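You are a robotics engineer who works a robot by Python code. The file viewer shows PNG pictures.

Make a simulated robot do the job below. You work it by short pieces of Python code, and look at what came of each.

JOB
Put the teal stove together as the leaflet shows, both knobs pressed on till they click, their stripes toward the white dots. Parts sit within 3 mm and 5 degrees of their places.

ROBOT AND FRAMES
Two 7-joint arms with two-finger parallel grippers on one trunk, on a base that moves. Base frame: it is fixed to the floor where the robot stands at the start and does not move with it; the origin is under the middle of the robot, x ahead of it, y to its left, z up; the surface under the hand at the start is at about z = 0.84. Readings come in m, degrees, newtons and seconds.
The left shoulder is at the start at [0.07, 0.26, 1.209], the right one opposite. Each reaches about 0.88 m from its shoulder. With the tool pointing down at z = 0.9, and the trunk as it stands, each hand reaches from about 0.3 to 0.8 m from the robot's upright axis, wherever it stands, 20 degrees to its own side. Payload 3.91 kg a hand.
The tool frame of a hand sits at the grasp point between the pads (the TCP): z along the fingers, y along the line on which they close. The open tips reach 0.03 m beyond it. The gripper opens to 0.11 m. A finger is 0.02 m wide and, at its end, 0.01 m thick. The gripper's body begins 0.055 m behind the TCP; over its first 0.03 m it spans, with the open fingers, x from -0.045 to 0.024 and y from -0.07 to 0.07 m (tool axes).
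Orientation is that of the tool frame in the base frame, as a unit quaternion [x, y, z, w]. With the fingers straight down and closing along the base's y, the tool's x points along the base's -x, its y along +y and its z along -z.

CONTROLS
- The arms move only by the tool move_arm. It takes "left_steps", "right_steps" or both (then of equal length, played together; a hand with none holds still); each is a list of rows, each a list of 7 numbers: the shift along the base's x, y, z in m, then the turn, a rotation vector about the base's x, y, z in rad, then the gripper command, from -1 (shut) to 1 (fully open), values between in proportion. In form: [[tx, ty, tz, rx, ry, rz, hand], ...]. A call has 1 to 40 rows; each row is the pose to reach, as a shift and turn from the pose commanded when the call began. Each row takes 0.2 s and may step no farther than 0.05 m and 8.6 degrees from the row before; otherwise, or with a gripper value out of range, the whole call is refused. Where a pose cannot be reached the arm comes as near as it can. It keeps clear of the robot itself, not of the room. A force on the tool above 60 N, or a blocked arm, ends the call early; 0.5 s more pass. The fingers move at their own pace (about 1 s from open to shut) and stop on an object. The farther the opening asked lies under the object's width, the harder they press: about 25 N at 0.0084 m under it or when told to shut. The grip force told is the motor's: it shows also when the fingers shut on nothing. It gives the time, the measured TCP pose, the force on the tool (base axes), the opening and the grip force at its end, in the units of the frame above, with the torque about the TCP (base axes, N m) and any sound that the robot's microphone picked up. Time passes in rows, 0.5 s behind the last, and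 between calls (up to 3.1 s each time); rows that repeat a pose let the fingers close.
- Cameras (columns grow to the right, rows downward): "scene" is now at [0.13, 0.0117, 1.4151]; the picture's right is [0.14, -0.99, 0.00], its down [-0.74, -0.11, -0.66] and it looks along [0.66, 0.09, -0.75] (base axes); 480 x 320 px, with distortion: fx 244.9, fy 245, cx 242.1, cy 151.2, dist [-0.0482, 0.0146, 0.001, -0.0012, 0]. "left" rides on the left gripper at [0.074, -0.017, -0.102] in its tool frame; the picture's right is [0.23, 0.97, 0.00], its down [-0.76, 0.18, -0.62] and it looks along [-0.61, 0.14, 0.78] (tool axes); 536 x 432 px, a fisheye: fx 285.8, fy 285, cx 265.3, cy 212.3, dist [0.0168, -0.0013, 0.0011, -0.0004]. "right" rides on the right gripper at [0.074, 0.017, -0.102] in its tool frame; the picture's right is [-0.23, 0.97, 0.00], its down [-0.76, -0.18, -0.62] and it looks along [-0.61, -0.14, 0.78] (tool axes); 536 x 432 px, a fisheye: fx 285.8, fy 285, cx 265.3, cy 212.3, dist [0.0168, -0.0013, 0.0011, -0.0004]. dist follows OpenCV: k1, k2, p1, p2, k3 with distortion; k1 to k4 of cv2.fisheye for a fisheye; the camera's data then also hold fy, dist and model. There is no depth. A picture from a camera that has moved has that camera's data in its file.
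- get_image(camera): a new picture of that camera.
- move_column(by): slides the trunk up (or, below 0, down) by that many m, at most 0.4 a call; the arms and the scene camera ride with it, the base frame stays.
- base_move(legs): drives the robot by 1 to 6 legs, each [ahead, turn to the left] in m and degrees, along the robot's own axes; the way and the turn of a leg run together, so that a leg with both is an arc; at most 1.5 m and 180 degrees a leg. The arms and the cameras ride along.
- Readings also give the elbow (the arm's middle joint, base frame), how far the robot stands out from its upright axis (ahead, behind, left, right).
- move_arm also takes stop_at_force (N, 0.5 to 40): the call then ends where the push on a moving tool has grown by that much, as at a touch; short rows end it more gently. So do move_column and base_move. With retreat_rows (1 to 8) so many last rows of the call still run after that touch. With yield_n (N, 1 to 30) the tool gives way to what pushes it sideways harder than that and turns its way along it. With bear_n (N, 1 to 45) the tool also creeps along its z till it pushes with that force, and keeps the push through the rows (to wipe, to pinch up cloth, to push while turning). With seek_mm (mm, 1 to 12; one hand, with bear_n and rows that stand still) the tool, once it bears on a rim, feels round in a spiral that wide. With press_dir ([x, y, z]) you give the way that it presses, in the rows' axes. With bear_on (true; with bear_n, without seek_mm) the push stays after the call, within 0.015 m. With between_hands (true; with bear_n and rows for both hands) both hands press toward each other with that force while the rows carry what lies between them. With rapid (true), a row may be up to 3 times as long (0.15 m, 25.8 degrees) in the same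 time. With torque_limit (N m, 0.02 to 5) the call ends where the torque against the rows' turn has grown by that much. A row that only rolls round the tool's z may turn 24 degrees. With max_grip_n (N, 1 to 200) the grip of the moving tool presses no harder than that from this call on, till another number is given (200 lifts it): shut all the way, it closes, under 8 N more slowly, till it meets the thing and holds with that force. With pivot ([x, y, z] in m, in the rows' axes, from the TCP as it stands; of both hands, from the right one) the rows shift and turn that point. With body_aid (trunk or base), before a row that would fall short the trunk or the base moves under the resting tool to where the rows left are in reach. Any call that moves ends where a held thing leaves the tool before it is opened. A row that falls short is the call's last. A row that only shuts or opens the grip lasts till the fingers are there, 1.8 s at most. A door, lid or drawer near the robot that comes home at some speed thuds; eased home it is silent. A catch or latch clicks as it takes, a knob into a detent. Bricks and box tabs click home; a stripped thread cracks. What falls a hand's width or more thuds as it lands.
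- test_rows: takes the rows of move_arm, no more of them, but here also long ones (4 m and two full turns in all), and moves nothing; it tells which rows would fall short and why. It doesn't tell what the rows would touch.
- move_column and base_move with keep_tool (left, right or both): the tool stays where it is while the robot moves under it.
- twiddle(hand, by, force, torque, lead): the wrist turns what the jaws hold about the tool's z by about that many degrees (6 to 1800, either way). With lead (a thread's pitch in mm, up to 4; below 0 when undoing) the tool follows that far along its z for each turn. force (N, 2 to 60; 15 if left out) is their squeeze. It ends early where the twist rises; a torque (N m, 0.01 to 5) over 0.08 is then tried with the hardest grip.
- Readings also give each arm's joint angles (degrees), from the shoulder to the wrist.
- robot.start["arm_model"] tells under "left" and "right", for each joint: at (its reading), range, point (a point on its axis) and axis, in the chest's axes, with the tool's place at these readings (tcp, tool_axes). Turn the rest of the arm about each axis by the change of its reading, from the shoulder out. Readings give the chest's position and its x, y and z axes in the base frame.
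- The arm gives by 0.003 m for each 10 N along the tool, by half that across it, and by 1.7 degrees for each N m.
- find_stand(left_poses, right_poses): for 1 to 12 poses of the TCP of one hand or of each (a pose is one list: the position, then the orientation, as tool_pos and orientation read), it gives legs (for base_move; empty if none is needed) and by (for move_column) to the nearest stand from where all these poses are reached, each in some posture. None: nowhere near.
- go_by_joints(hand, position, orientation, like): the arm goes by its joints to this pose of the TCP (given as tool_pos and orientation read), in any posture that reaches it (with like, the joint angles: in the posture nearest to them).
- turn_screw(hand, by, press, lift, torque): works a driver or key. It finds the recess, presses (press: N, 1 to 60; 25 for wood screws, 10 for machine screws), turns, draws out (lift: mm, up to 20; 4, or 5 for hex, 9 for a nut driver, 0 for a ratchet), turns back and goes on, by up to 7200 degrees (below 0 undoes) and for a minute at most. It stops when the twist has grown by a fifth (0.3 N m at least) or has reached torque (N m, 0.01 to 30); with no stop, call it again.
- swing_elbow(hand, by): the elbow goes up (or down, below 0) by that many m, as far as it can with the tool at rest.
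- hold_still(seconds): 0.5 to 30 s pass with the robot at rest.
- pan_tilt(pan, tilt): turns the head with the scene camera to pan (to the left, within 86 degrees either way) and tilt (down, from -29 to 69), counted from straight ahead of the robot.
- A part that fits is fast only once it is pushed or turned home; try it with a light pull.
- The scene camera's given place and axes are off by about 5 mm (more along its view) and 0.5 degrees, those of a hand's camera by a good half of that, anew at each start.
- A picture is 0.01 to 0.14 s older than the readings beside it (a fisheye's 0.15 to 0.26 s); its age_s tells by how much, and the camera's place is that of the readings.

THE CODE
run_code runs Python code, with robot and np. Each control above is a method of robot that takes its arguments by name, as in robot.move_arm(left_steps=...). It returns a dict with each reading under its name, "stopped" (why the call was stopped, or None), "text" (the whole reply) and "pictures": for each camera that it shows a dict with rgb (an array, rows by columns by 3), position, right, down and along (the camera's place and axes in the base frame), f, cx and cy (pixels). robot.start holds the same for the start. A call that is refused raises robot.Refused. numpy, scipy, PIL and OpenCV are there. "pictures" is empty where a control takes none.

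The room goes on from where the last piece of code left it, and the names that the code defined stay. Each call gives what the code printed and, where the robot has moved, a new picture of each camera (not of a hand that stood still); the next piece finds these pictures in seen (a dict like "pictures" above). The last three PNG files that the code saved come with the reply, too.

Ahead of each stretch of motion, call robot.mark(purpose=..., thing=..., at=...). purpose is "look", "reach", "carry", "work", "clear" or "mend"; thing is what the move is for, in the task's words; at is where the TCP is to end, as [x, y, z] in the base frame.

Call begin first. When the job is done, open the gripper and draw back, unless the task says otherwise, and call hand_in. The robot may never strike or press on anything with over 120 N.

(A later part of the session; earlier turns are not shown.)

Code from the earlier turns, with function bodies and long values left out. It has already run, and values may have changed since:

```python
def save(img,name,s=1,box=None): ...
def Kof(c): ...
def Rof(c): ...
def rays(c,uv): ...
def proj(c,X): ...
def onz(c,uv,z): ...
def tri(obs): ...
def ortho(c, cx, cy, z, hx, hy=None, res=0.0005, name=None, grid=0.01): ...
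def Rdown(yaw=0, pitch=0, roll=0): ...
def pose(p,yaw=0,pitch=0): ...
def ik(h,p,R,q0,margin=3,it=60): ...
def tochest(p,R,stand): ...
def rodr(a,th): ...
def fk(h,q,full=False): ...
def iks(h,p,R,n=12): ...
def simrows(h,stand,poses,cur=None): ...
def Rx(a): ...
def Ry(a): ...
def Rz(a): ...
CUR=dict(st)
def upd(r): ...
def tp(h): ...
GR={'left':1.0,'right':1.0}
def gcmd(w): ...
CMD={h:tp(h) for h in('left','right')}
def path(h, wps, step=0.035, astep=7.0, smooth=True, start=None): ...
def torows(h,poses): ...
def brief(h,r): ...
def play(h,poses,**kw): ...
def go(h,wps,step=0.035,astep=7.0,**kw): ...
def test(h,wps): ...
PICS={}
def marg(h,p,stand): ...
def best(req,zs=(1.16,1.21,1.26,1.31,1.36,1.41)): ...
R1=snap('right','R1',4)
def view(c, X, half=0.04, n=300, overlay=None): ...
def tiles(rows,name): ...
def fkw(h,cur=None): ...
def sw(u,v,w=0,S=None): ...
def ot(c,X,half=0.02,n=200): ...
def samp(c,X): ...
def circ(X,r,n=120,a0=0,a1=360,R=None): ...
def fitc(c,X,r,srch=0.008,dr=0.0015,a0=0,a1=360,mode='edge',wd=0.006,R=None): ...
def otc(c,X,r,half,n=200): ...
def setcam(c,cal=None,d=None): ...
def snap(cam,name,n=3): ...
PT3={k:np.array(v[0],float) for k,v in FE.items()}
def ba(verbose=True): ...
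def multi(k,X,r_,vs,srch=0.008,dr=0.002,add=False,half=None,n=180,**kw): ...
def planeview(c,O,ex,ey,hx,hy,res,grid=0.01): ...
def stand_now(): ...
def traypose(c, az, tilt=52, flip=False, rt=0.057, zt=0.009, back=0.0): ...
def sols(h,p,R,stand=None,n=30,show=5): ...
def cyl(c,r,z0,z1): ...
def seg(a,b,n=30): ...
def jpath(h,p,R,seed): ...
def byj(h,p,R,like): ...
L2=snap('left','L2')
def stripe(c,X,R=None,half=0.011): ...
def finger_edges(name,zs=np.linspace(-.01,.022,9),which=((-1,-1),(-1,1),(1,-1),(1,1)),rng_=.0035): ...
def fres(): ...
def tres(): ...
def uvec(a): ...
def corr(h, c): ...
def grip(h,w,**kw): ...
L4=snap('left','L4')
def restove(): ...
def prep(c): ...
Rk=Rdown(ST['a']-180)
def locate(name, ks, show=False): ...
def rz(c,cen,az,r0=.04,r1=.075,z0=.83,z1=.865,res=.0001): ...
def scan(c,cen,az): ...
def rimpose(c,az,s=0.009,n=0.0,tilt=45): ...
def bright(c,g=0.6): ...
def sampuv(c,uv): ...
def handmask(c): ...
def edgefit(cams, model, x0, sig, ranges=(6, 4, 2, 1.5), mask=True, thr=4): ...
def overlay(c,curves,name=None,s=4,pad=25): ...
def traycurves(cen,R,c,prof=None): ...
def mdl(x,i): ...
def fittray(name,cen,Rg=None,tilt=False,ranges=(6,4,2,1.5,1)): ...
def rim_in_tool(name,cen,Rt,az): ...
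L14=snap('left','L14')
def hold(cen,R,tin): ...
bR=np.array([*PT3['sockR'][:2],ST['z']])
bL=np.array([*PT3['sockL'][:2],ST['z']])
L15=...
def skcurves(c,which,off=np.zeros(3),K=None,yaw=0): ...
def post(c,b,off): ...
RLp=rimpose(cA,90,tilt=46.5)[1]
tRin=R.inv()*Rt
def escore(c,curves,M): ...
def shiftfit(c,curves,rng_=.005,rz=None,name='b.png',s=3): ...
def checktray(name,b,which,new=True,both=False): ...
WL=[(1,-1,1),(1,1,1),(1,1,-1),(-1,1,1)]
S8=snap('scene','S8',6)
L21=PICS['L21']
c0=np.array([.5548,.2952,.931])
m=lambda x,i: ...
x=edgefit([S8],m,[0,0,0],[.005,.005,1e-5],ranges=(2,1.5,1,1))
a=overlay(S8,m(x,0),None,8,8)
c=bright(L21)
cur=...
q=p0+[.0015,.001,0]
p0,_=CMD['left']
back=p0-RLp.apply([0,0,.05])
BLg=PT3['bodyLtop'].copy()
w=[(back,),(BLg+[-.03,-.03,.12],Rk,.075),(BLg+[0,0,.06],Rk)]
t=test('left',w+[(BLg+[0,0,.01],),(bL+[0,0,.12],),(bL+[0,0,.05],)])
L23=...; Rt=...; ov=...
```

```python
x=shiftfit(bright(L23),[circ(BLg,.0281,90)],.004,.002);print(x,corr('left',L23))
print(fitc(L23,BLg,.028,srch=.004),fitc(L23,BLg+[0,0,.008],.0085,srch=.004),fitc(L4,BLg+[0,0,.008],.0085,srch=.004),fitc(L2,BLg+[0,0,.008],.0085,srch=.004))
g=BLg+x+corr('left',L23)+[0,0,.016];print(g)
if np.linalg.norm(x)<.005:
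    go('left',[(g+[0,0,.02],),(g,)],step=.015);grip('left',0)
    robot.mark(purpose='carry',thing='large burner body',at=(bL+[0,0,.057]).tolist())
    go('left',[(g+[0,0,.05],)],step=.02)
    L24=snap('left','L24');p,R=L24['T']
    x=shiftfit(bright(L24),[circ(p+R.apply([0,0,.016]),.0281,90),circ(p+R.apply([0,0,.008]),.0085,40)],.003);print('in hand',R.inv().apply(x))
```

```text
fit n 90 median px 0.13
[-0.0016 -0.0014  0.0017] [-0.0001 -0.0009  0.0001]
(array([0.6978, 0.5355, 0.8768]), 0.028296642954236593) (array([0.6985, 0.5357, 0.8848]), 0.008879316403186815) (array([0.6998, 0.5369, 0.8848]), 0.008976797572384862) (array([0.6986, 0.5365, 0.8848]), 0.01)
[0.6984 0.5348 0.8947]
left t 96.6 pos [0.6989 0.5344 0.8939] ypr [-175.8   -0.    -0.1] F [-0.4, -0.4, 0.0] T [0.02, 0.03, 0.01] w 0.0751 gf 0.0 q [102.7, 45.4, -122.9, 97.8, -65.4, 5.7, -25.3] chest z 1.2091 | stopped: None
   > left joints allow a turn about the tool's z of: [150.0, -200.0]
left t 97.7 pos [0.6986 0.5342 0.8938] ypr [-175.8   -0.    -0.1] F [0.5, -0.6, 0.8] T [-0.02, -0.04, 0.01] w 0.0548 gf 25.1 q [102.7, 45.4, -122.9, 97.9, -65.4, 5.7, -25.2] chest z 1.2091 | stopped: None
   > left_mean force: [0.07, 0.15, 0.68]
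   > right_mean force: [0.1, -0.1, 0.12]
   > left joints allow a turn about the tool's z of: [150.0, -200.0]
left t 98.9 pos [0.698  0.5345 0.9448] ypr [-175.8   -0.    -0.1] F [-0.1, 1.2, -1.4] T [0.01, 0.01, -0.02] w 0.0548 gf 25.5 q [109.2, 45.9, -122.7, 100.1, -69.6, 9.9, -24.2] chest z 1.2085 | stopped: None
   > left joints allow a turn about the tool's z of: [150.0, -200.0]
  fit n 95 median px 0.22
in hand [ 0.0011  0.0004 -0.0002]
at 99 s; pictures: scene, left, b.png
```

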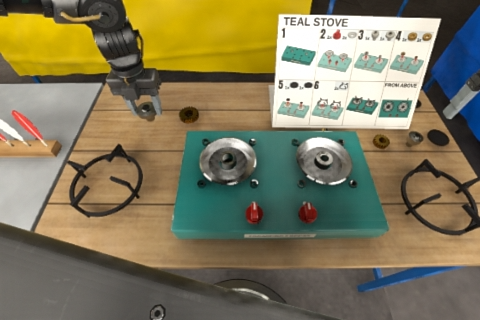

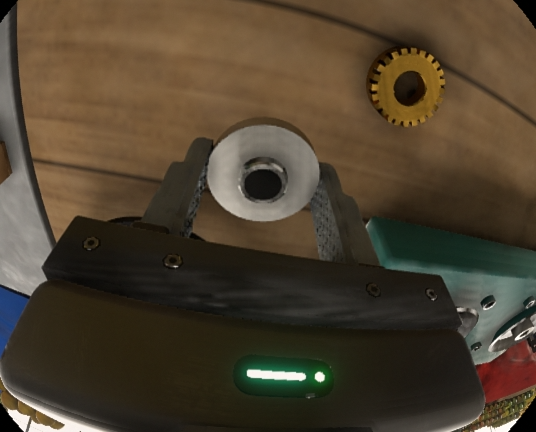

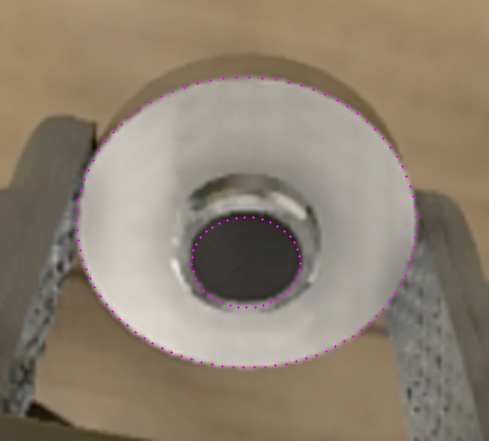

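```python
bin_=np.array([.0011,.0004,.055])
top=PT3['sockL'].copy()
w=[((.67,.49,1.01),),hold(top+[.01,.02,.035],Rk,bin_),hold(top+[-.001,-.001,.007],Rk,bin_)]
go('left',w)
def stovefit(name,h,which,extra=(),new=True,**kw):
    c=snap(h,name) if new else PICS[name]
    x=shiftfit(bright(c),skcurves(c,which)+list(extra),**kw);print('stove offset',x);return c,x
c,x=stovefit('L25','left',[(1,1,1),(1,1,-1),(-1,1,1),(-1,-1,1)],[circ(PT3['sockR'],.0192,50)]);p,R=c['T']
e=top+x-p-R.apply(bin_);print('stem to bore',e)
```

```text
left t 101.5 pos [0.5537 0.297  0.9916] ypr [-175.8   -0.    -0.1] F [-0.5, 0.1, -0.2] T [0.0, 0.02, 0.02] w 0.0548 gf 25.3 q [112.7, 16.6, -110.6, 123.9, -66.7, 10.7, 29.2] chest z 1.209 | stopped: None
   > left joints allow a turn about the tool's z of: [200.0, -140.0]
  fit n 299 median px 0.26
stove offset [-0.0008 -0.0001  0.0012]
stem to bore [ 0.0008  0.0013 -0.0061]
at 102 s; pictures: scene, left, b.png
```

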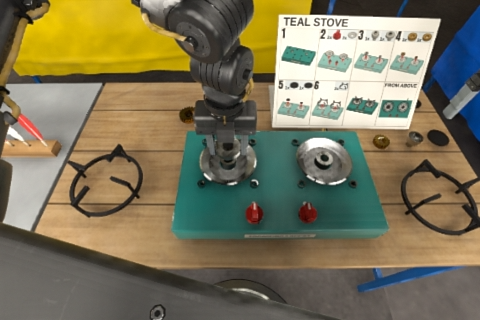

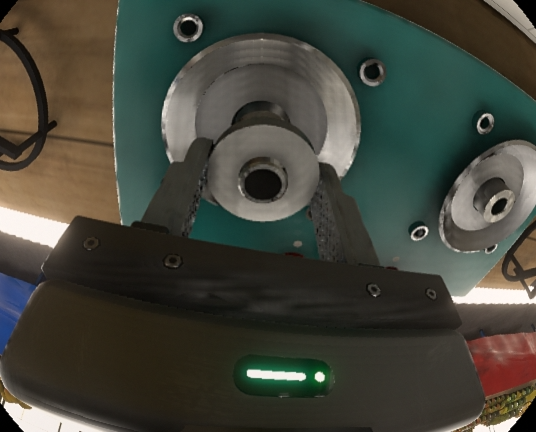

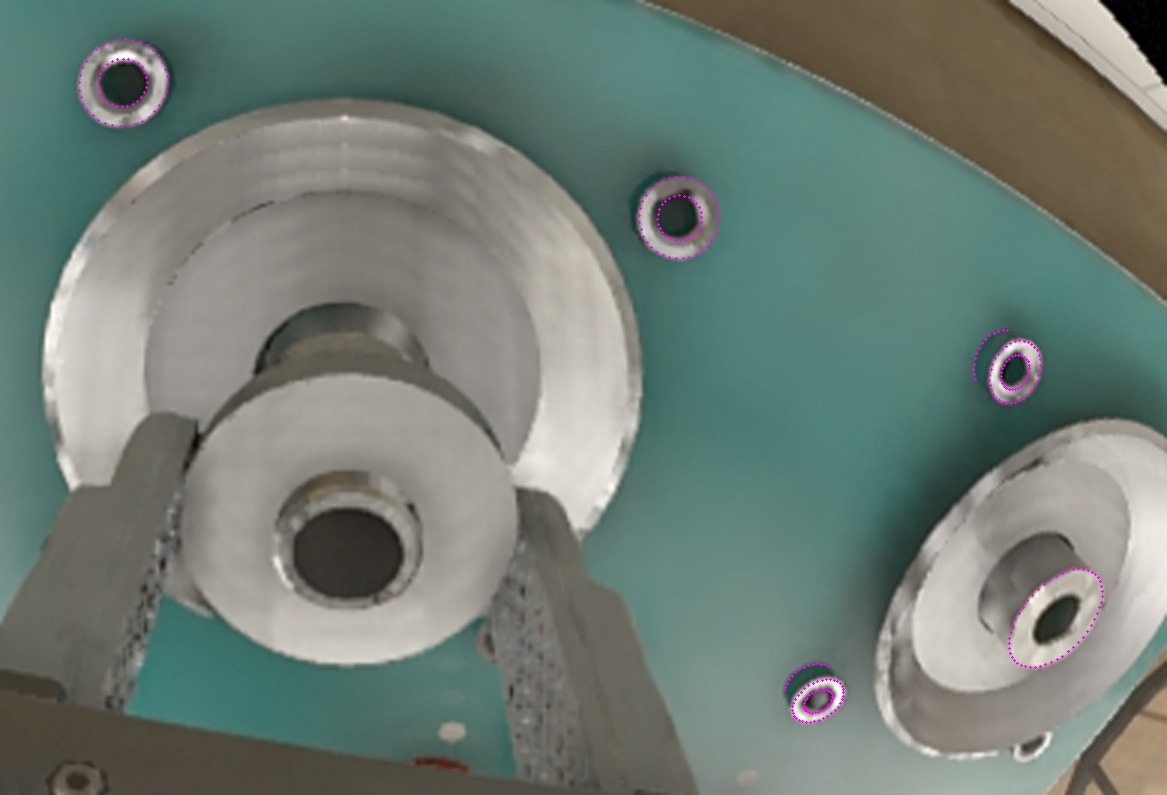

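```python
p0,_=CMD['left'];q=p0+[e[0]+.0002,e[1],-.003]
r=go('left',[(q,),(q-[0,0,.028],)],step=.003,stop_at_force=5)
c,x=stovefit('L26','left',[(1,1,1),(1,1,-1),(-1,1,1),(-1,-1,1)],[circ(PT3['sockR'],.0192,50)]);p,R=c['T']
xi=shiftfit(bright(c),[circ(p+R.apply([0,0,.016]),.0281,90),circ(p+R.apply([0,0,.0095]),.0089,40)],.003,name='a.png');print('in hand',R.inv().apply(xi))
print('stem to bore',top+x-p-R.apply(bin_),'plate over post',p+R.apply([0,0,.016])+xi-top-x)
```

```text
left t 104.3 pos [0.556  0.2978 0.9657] ypr [-175.9    0.1   -0. ] F [-2.2, -2.3, 0.5] T [-0.09, 0.06, 0.0] w 0.0548 gf 25.2 q [109.5, 16.6, -112.1, 123.2, -66.2, 7.1, 28.1] chest z 1.2089 | stopped: stopped in row 11 (left hand): the force on the tool changed by as much as was asked; the commanded pose now lies on the row's line, as far along as the tool got
   > left joints allow a turn about the tool's z of: [200.0, -140.0]
   > stopped in row 11 (left hand): the force on the tool changed by as much as was asked; the commanded pose now lies on the row's line, as far along as the tool got
  fit n 313 median px 0.26
stove offset [-0.0007 -0.0016  0.0013]
  fit n 101 median px 0.14
in hand [ 0.0011  0.0004 -0.    ]
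stem to bore [-0.0004 -0.0004  0.0193] plate over post [0.0004 0.0005 0.0198]
at 104 s; pictures: scene, left, b.png, a.png
```

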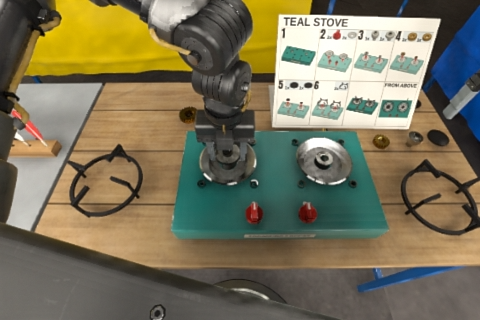

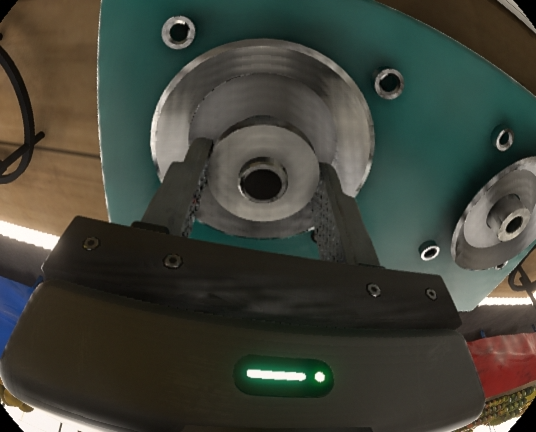

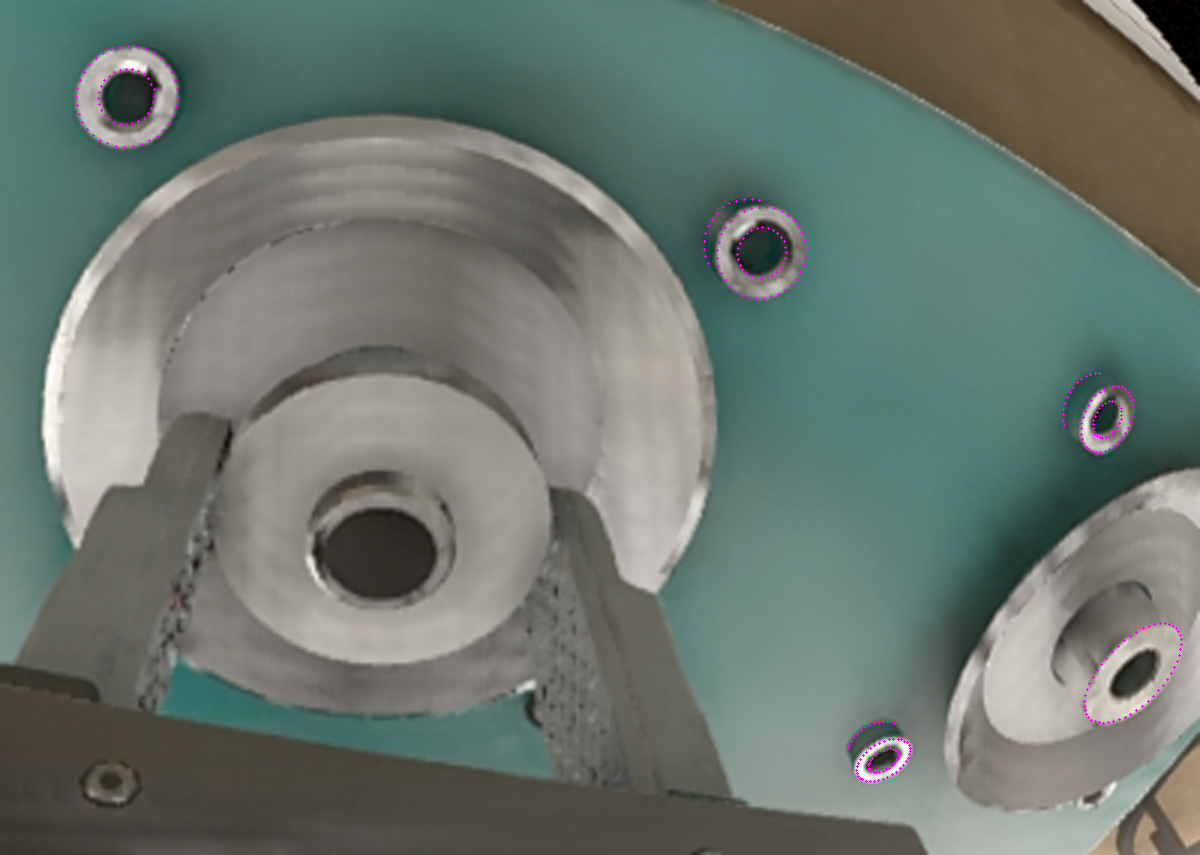

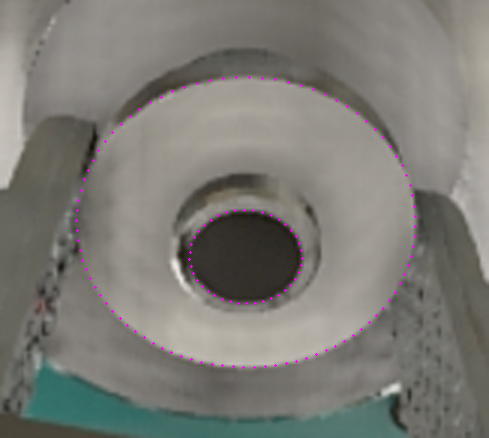

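```python
rows=[multi('crLhole',(.762,.444,.856),.013,'L8 L23 L24',dr=.001,srch=.006)+multi('crShole',(.70,-.131,.856),.009,'R0 R2 S9',dr=.001,srch=.006)]
ob=[(PICS[v],proj(PICS[v],fitc(PICS[v],(.762,.444,.856),.013,srch=.006,dr=.001)[0])[0]) for v in('L8','L23','L24')];CRL=tri(ob)[0]
tiles(rows,'c.png')
def go2(wl,wr,step=.035,astep=7):
    a=path('left',wl,step,astep);b=path('right',wr,step,astep);n=max(len(a),len(b));assert n<=40
    a+=[a[-1]]*(n-len(a));b+=[b[-1]]*(n-len(b))
    r=upd(robot.move_arm(left_steps=torows('left',a),right_steps=torows('right',b)))
    for h,s in(('left',a),('right',b)):
        GR[h]=s[-1][2];p,R=tp(h);CMD[h]=(p,R) if r['stopped'] or np.linalg.norm(p-s[-1][0])>.008 else s[-1][:2];brief(h,r)
    return r
p0,_=CMD['left'];CMD['left']=(p0,Rk);BS=PT3['bodyStop'].copy();Rr=Rdown(4);Rr2=Rdown(60)
wl=[(p0+[0,0,.05],),((CRL[0]-.02,CRL[1]-.015,1.0),),((CRL[0],CRL[1],.915),Rk,.078)]
wr=[(BS+[-.005,0,.11],Rr,.06),(BS+[0,0,.055],Rr)]
t=test('left',wl)+test('right',wr+[(BS+[0,0,.015],),(BS+[0,0,.13],),(bR+[0,0,.1],Rr2),(bR+[0,0,.05],Rr2)])
robot.mark(purpose='clear',thing='large burner body',at=(p0+[0,0,.05]).tolist())
grip('left',.072)
if 'short' not in t:
    robot.mark(purpose='reach',thing='small burner body',at=(BS+[0,0,.016]).tolist())
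    go2(wl,wr,step=.028)
    R3=snap('right','R3');L27=snap('left','L27')
    x=shiftfit(bright(R3),[circ(BS,.02,90)],.004,.002);print(x,corr('right',R3),fitc(R3,BS,.02,srch=.004),fitc(R3,BS+[0,0,.0065],.006,srch=.004))
```

```text
crLhole [0.763  0.4442 0.8531] r [0.0133 0.013  0.0134] res [0.3, 1.4, 1.1]
crShole [ 0.7061 -0.1314  0.8477] r [0.0085 0.0098 0.0081] res [0.9, 1.7, 1.3]
every row is in reach
every row is in reach
left t 105.0 pos [0.5576 0.2985 0.966 ] ypr [-175.8    0.1   -0. ] F [0.2, -0.2, 0.4] T [0.02, -0.02, 0.01] w 0.0718 gf 0.1 q [109.4, 16.7, -112.1, 123.1, -66.3, 7.1, 27.9] chest z 1.209 | stopped: None
   > left_mean force: [-0.75, -0.55, -0.38]
   > right_mean force: [-0.04, -0.25, 0.19]
   > left joints allow a turn about the tool's z of: [200.0, -140.0]
left t 108.5 pos [0.7635 0.4471 0.9159] ypr [-176.     0.2   -0. ] F [-1.1, -0.1, 0.9] T [-0.01, 0.01, -0.01] w 0.0779 gf 0.1 q [103.9, 28.1, -126.3, 80.7, -62.5, 16.9, -23.7] chest z 1.2087 | stopped: None
   > left joints allow a turn about the tool's z of: [150.0, -200.0]
   > right joints allow a turn about the tool's z of: [70.0, -290.0]
right t 108.5 pos [ 0.7036 -0.215   0.9316] ypr [ 4.   0.2 -0.1] F [0.7, 0.2, -0.7] T [-0.01, -0.01, 0.01] w 0.0602 gf 0.1 q [102.2, 25.9, -128.5, 60.2, -65.6, 25.5, 112.6] chest z 1.2087 | stopped: None
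   > left joints allow a turn about the tool's z of: [150.0, -200.0]
   > right joints allow a turn about the tool's z of: [70.0, -290.0]
  fit n 90 median px 0.14
[-0.0001  0.0009  0.0021] [-0.0004 -0.0002  0.0003] (array([ 0.7028, -0.2157,  0.8768]), 0.020337435216742774) (array([ 0.7009, -0.2162,  0.8833]), 0.00618088224815608)
at 108 s; pictures: scene, right, left, c.png, b.png
```

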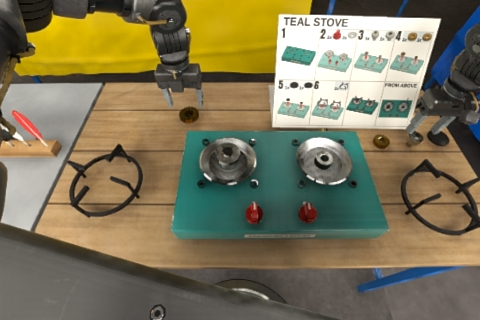

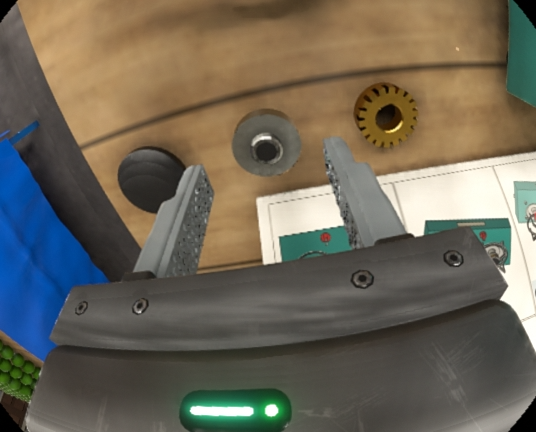

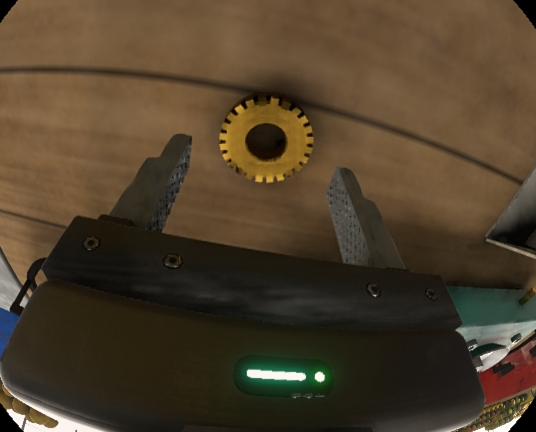

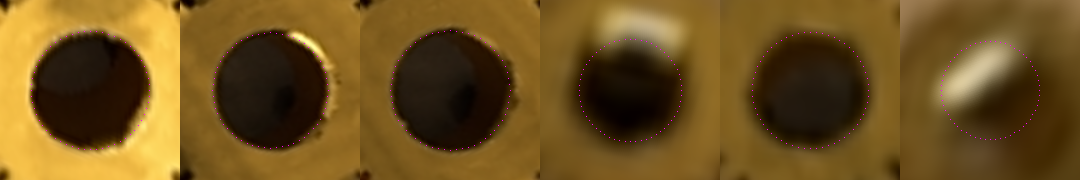

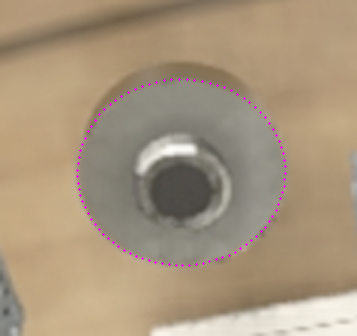

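```python
g=np.array([.7022,-.2156,.878])+corr('right',R3)+[0,0,.016]
go('right',[(g,Rr)],step=.015);grip('right',0)
robot.mark(purpose='carry',thing='small burner body',at=(bR+[0,0,.057]).tolist())
topR=PT3['sockR'].copy();bin_=np.array([0,0,.055])
if CUR['right_gripper_width']>.03:
    go('right',[(g+[-.005,0,.07],),((.66,-.13,1.015),Rdown(20)),hold(topR+[.01,-.02,.035],Rr2,bin_),hold(topR+[0,0,.007],Rr2,bin_)],step=.03)
    c=snap('right','R4');p,R=c['T']
    xi=shiftfit(bright(c),[circ(p+R.apply([0,0,.016]),.0201,90)],.003,name='a.png',s=5);print('in hand',R.inv().apply(xi))
    C,rr=fitc(c,p+R.apply([0,0,.0095])+xi,.0062,srch=.002,dr=.0005,R=R);print(R.inv().apply(C-p),rr)
    save(bright(c)['rgb'],'c.png',2.5,(0,0,536,300))
```

```text
right t 109.6 pos [ 0.7016 -0.2149  0.8934] ypr [ 4.   0.2 -0.1] F [0.0, 0.1, 0.3] T [-0.02, -0.03, 0.01] w 0.0602 gf 0.0 q [96.9, 26.0, -124.9, 57.3, -65.5, 21.9, 110.6] chest z 1.2084 | stopped: None
   > right joints allow a turn about the tool's z of: [70.0, -290.0]
right t 110.7 pos [ 0.7019 -0.2162  0.8944] ypr [ 4.   0.2 -0.1] F [0.2, -0.8, 0.5] T [0.03, -0.01, -0.02] w 0.0388 gf 24.5 q [97.0, 26.0, -124.8, 57.5, -65.5, 21.8, 110.6] chest z 1.2084 | stopped: None
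   > left_mean force: [-0.22, 0.1, -0.08]
   > right_mean force: [0.14, 0.12, 0.61]
   > right joints allow a turn about the tool's z of: [70.0, -290.0]
right t 114.2 pos [0.5752 0.0739 0.9893] ypr [60.   0.4  0.2] F [0.1, -0.1, -0.6] T [0.0, -0.01, 0.02] w 0.0388 gf 25.1 q [111.4, 13.0, -112.3, 109.4, -66.7, 13.9, 115.7] chest z 1.2107 | stopped: None
   > right joints allow a turn about the tool's z of: [60.0, -290.0]
  fit n 55 median px 0.16
in hand [-0.0002 -0.0001 -0.0003]
[0.0013 0.0004 0.0092] 0.006699999999999999
at 114 s; pictures: scene, right, a.png, c.png
```

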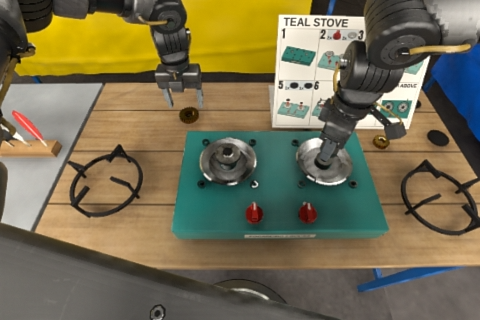

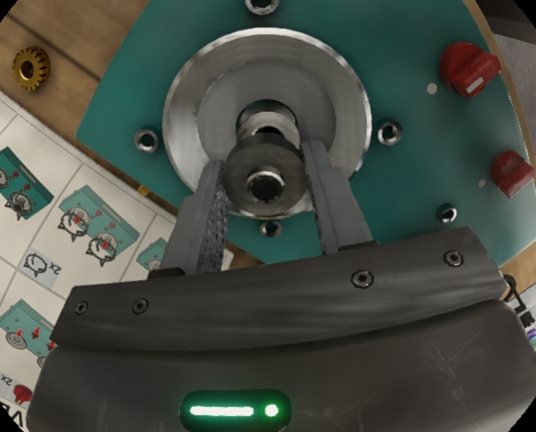

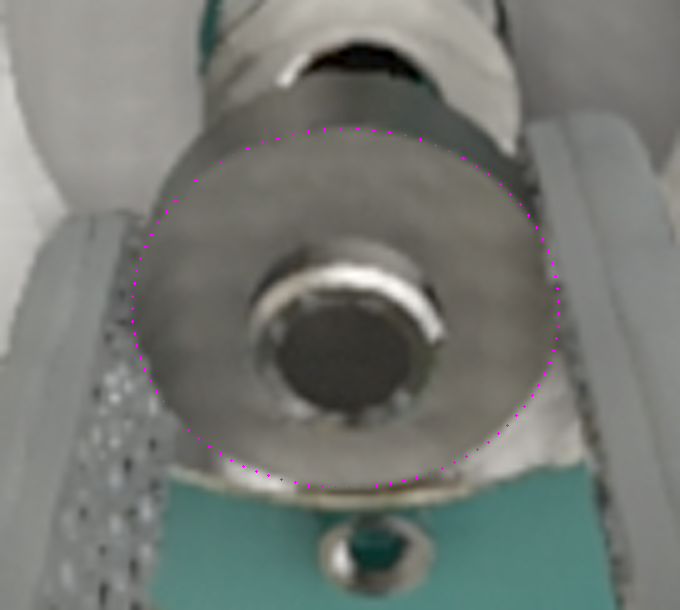

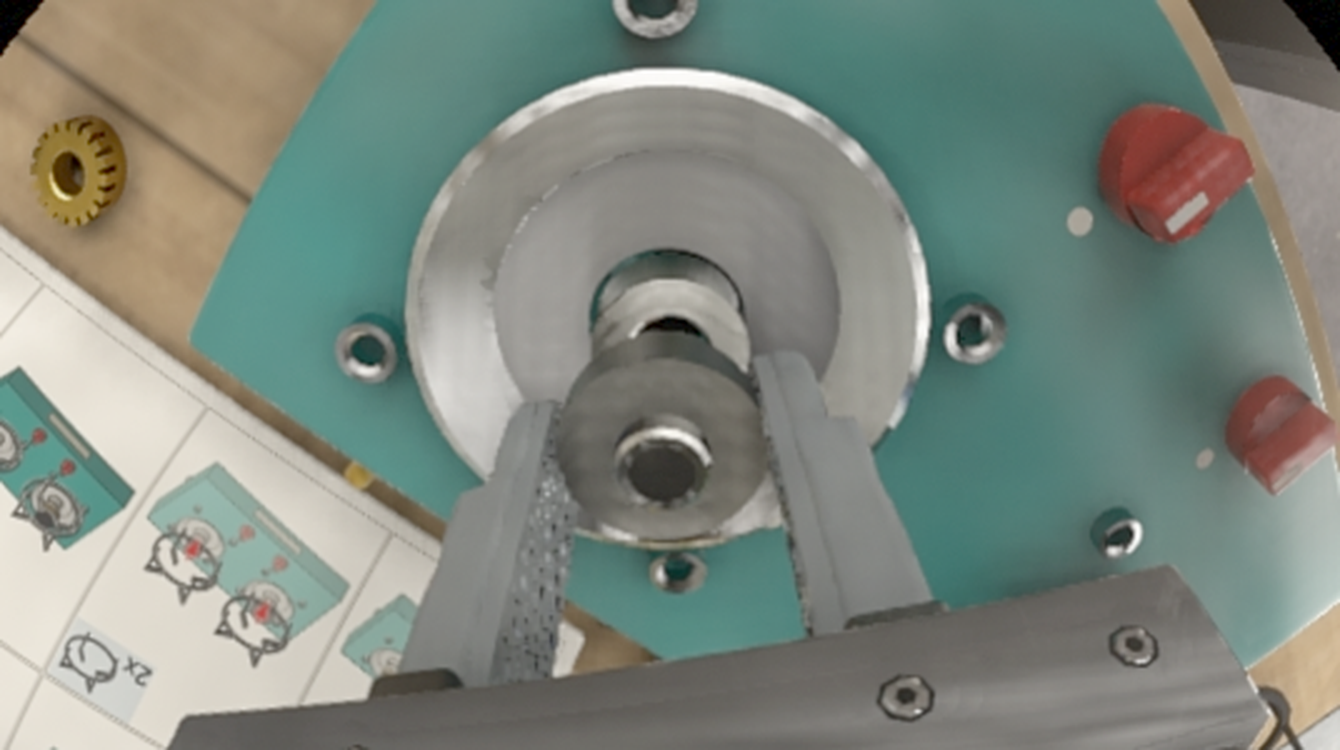

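```python
WR=[(-1,1,1),(-1,1,-1),(-1,-1,1),(-1,-1,-1),(1,-1,-1)];DOTS=[circ(PT3['dotR'],.004,24),circ(PT3['dotL'],.004,24)]
c,x=stovefit('R4','right',WR,DOTS+[circ(topR,.0192,30,170,310)],new=False);p,R=c['T']
bin_=np.array([-.0002,-.0001,.0547])
e=topR+x-p-R.apply(bin_);print('stem to bore',e)
```

```text
fit n 324 median px 0.26
stove offset [-0.0009  0.0008  0.0014]
stem to bore [-0.0019  0.0006 -0.0053]
at 114 s; pictures: b.png
```

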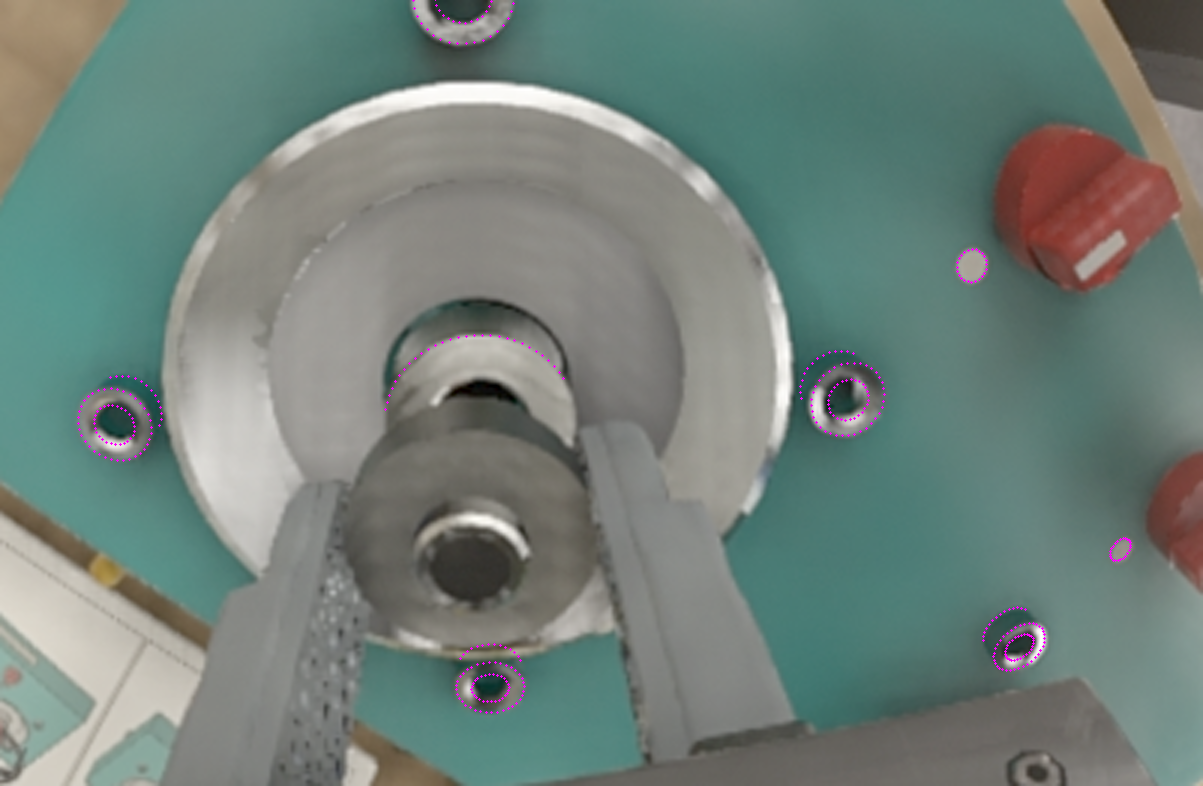

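```python
p0,_=CMD['right'];q=p0+[e[0],e[1],-.002]
r=go('right',[(q,),(q-[0,0,.028],)],step=.003,stop_at_force=5)
c,x=stovefit('R5','right',WR,DOTS);p,R=c['T']
xi=shiftfit(bright(c),[circ(p+R.apply([0,0,.016]),.0201,90)],.003,name='a.png');print('in hand',R.inv().apply(xi))
print('stem to bore',topR+x-p-R.apply(bin_),'plate over post',p+R.apply([0,0,.016])+xi-topR-x)
```

```text
right t 117.0 pos [0.5736 0.0737 0.9667] ypr [60.1  0.5 -0.3] F [2.6, -0.4, 1.1] T [-0.02, -0.14, 0.02] w 0.0388 gf 25.0 q [109.4, 12.5, -114.3, 109.8, -64.7, 11.0, 116.2] chest z 1.2105 | stopped: stopped in row 11 (right hand): the force on the tool changed by as much as was asked; the commanded pose now lies on the row's line, as far along as the tool got
   > right joints allow a turn about the tool's z of: [60.0, -290.0]
   > stopped in row 11 (right hand): the force on the tool changed by as much as was asked; the commanded pose now lies on the row's line, as far along as the tool got
  fit n 212 median px 0.31
stove offset [0.0004 0.0002 0.0015]
  fit n 58 median px 0.27
in hand [-0.0002  0.     -0.0006]
stem to bore [0.0002 0.     0.0187] plate over post [-0.0006 -0.0002  0.0206]
at 117 s; pictures: scene, right, b.png, a.png
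```

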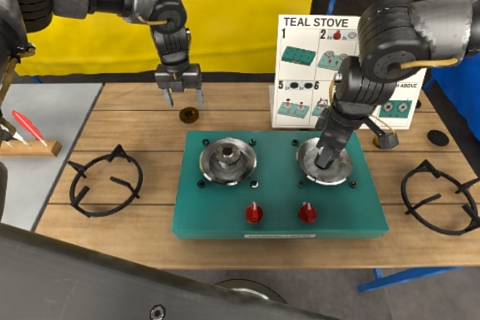

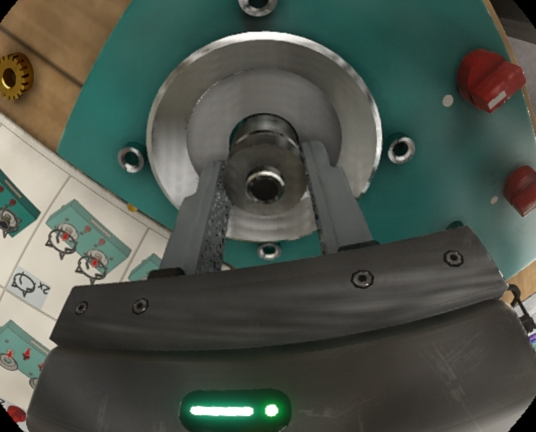

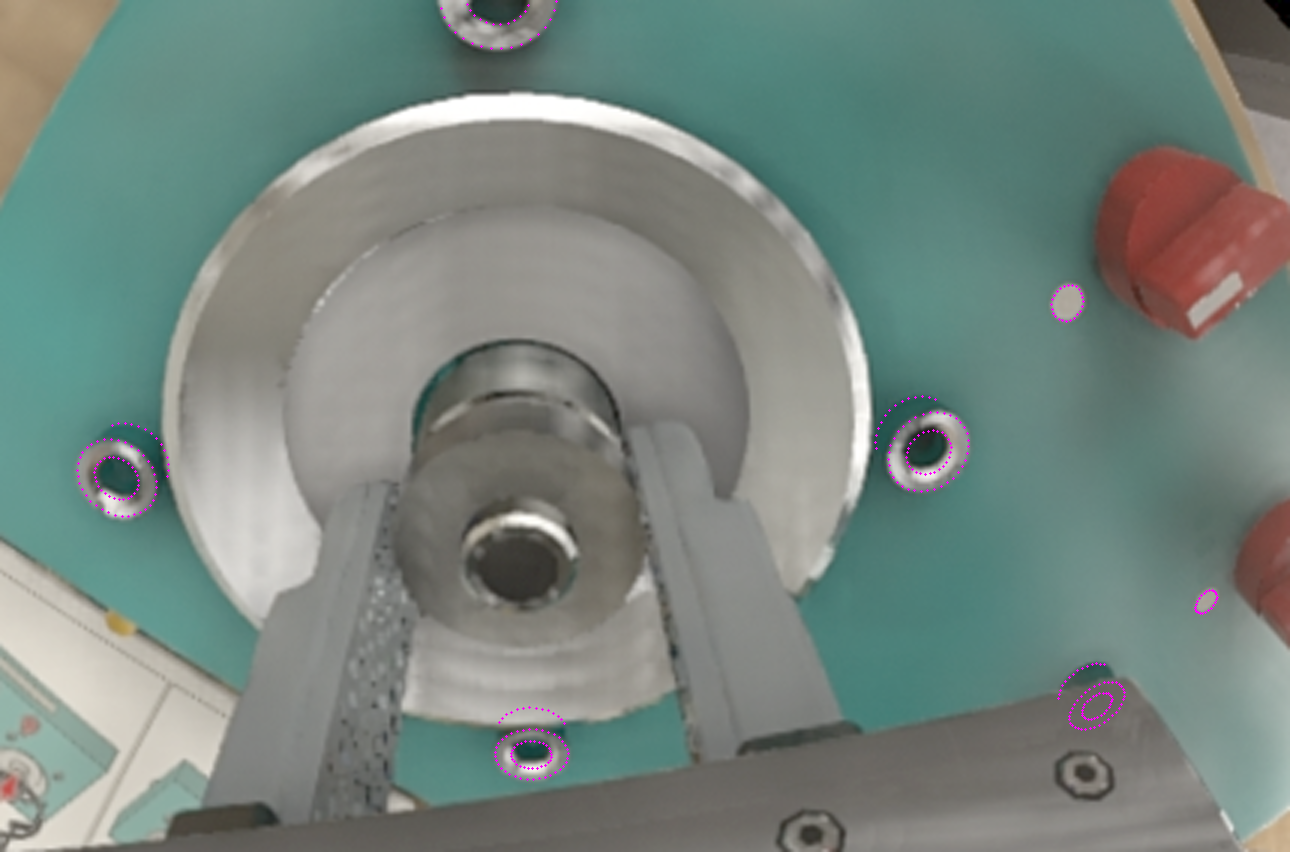

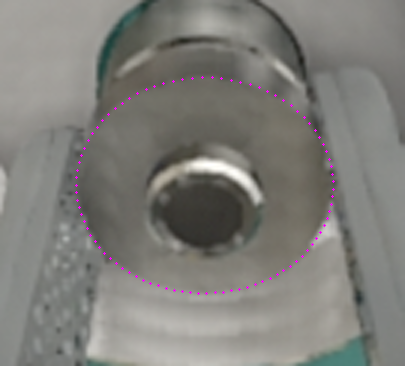

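```python
C,rr=fitc(R3,(.702,-.131,.8545),.009,srch=.005,dr=.001);print(C,rr);CRS=C
p0,_=CMD['right'];CMD['right']=(p0,Rr2)
wr=[(p0+[0,0,.05],),((CRS[0]-.025,CRS[1]+.01,1.0),Rr,.062),((CRS[0],CRS[1],.912),Rr)]
t=test('right',wr+[((CRS[0],CRS[1],.87),)])
robot.mark(purpose='clear',thing='small burner body',at=(p0+[0,0,.05]).tolist())
grip('right',.056)
if 'short' not in t:
    robot.mark(purpose='reach',thing='small crown',at=[CRS[0],CRS[1],.872])
    go('right',wr,step=.03)
    R6=snap('right','R6')
    tiles([[planeview(bright(R6),CRS,(0,-1,0),(-1,0,0),.036,.036,.00012)[:600],planeview(bright(L27),(*CRL[:2],.8545),(0,-1,0),(-1,0,0),.036,.036,.00012)[:600]],[view(bright(PICS['R4']),CRS-[0,0,.008],.036,600,ov(CRS)),view(bright(L14),CRL-[0,0,.008],.036,600,ov(np.array([*CRL[:2],.8545])))]],'a.png')
```

```text
[ 0.7015 -0.1327  0.8545] 0.009433289330479395
every row is in reach
right t 117.5 pos [0.5716 0.0744 0.9661] ypr [60.   0.3  0.2] F [-0.7, -0.6, 0.4] T [-0.05, -0.03, 0.01] w 0.0557 gf 0.0 q [109.3, 12.4, -114.3, 109.5, -64.8, 11.5, 116.0] chest z 1.2105 | stopped: None
   > left_mean force: [0.09, 0.15, -0.16]
   > right_mean force: [1.39, 0.47, 0.61]
   > right joints allow a turn about the tool's z of: [60.0, -290.0]
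right t 120.8 pos [ 0.7006 -0.1326  0.912 ] ypr [ 4.1 -0.   0. ] F [0.8, -0.7, -0.1] T [-0.01, 0.03, 0.02] w 0.0616 gf 0.1 q [99.9, 22.3, -122.8, 68.5, -65.7, 18.9, 123.9] chest z 1.2107 | stopped: None
   > right joints allow a turn about the tool's z of: [50.0, -310.0]
at 121 s; pictures: scene, right, a.png
```

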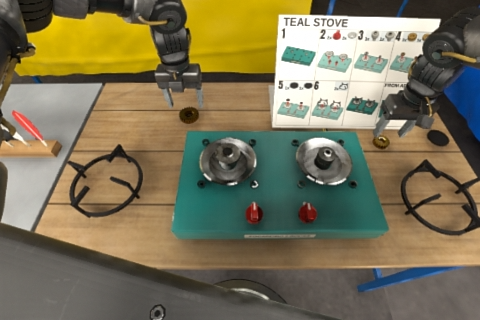

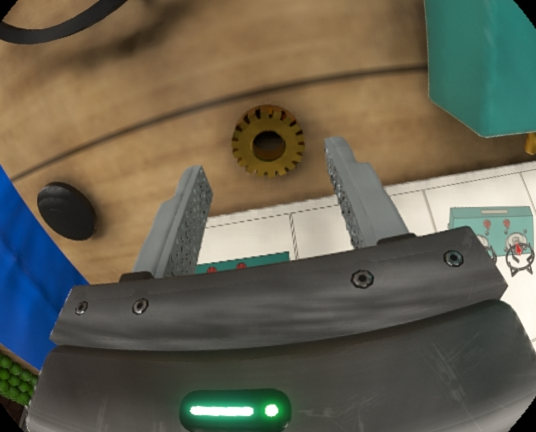

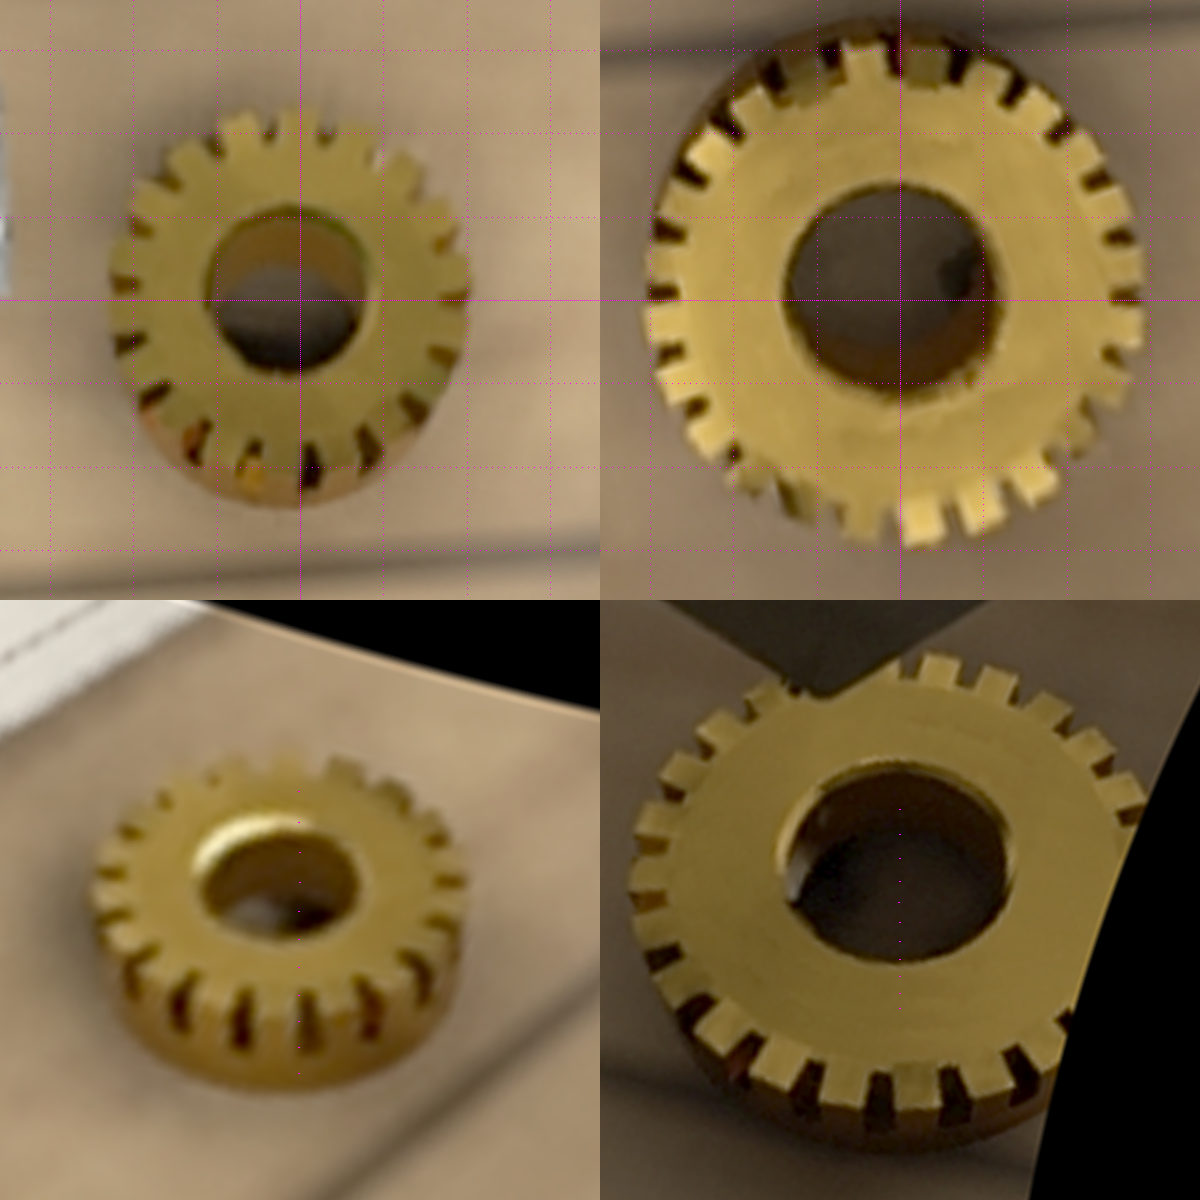

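```python
g=np.array([CRS[0]+.0016,CRS[1]+.0012,.872])+corr('right',R6);print(g)
go('right',[(g,Rr)],step=.015);grip('right',0)
robot.mark(purpose='carry',thing='small crown',at=(topR+[0,0,.053]).tolist())
plR=topR+[0,0,.02];cin=np.array([0,0,.0335])
if CUR['right_gripper_width']>.03:
    go('right',[(g+[-.005,0,.10],),((.66,-.06,1.025),Rdown(25)),hold(plR+[.01,-.02,.04],Rr2,cin),hold(plR+[-.001,0,.014],Rr2,cin)],step=.03)
    c,x=stovefit('R7','right',WR,DOTS);p,R=c['T'];M=R.as_matrix()
    def crownc(p,R,ro,ri,z=.0185): 
        return [circ(p+R.apply([0,0,z]),ro,80,R=R),circ(p+R.apply([0,0,z]),ri+.0008,24,-70,70,R),circ(p+R.apply([0,0,z+.015]),ro,30,-65,65,R),circ(p+R.apply([0,0,z+.015]),ri,16,130,230,R)]
    xi=shiftfit(bright(c),crownc(p,R,.0212,.0093),.003,name='a.png',s=6);print('in hand',R.inv().apply(xi))
    e=plR+x-p-R.apply(cin)-xi;print(e)
```

```text
[ 0.7036 -0.1312  0.872 ]
right t 122.1 pos [ 0.7021 -0.1299  0.8723] ypr [ 4.1  0.1 -0.1] F [-0.1, -0.4, 0.6] T [0.03, -0.04, 0.0] w 0.0616 gf 0.0 q [96.5, 20.8, -125.3, 66.4, -61.4, 18.3, 124.7] chest z 1.2083 | stopped: None
   > right joints allow a turn about the tool's z of: [60.0, -310.0]
right t 123.4 pos [ 0.7009 -0.1325  0.8711] ypr [ 4.1  0.1 -0.1] F [1.2, 0.2, 0.3] T [-0.01, 0.0, -0.02] w 0.0429 gf 25.1 q [96.5, 20.8, -125.2, 66.3, -61.5, 18.3, 124.5] chest z 1.2083 | stopped: None
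   > left_mean force: [0.09, -0.05, 0.05]
   > right_mean force: [0.05, -0.32, 0.47]
   > right joints allow a turn about the tool's z of: [60.0, -310.0]
right t 126.9 pos [0.5723 0.0762 0.9968] ypr [59.7 -0.   0.2] F [0.4, -0.3, -1.3] T [0.0, 0.01, -0.02] w 0.0429 gf 24.6 q [112.9, 12.6, -113.0, 110.2, -65.8, 15.1, 117.0] chest z 1.2113 | stopped: None
   > right joints allow a turn about the tool's z of: [50.0, -290.0]
  fit n 327 median px 0.27
stove offset [ 0.0002 -0.0002  0.0006]
  fit n 96 median px 0.29
in hand [ 0.0001  0.0006 -0.0023]
[ 0.0025 -0.0012 -0.0158]
at 127 s; pictures: scene, right, b.png, a.png
```

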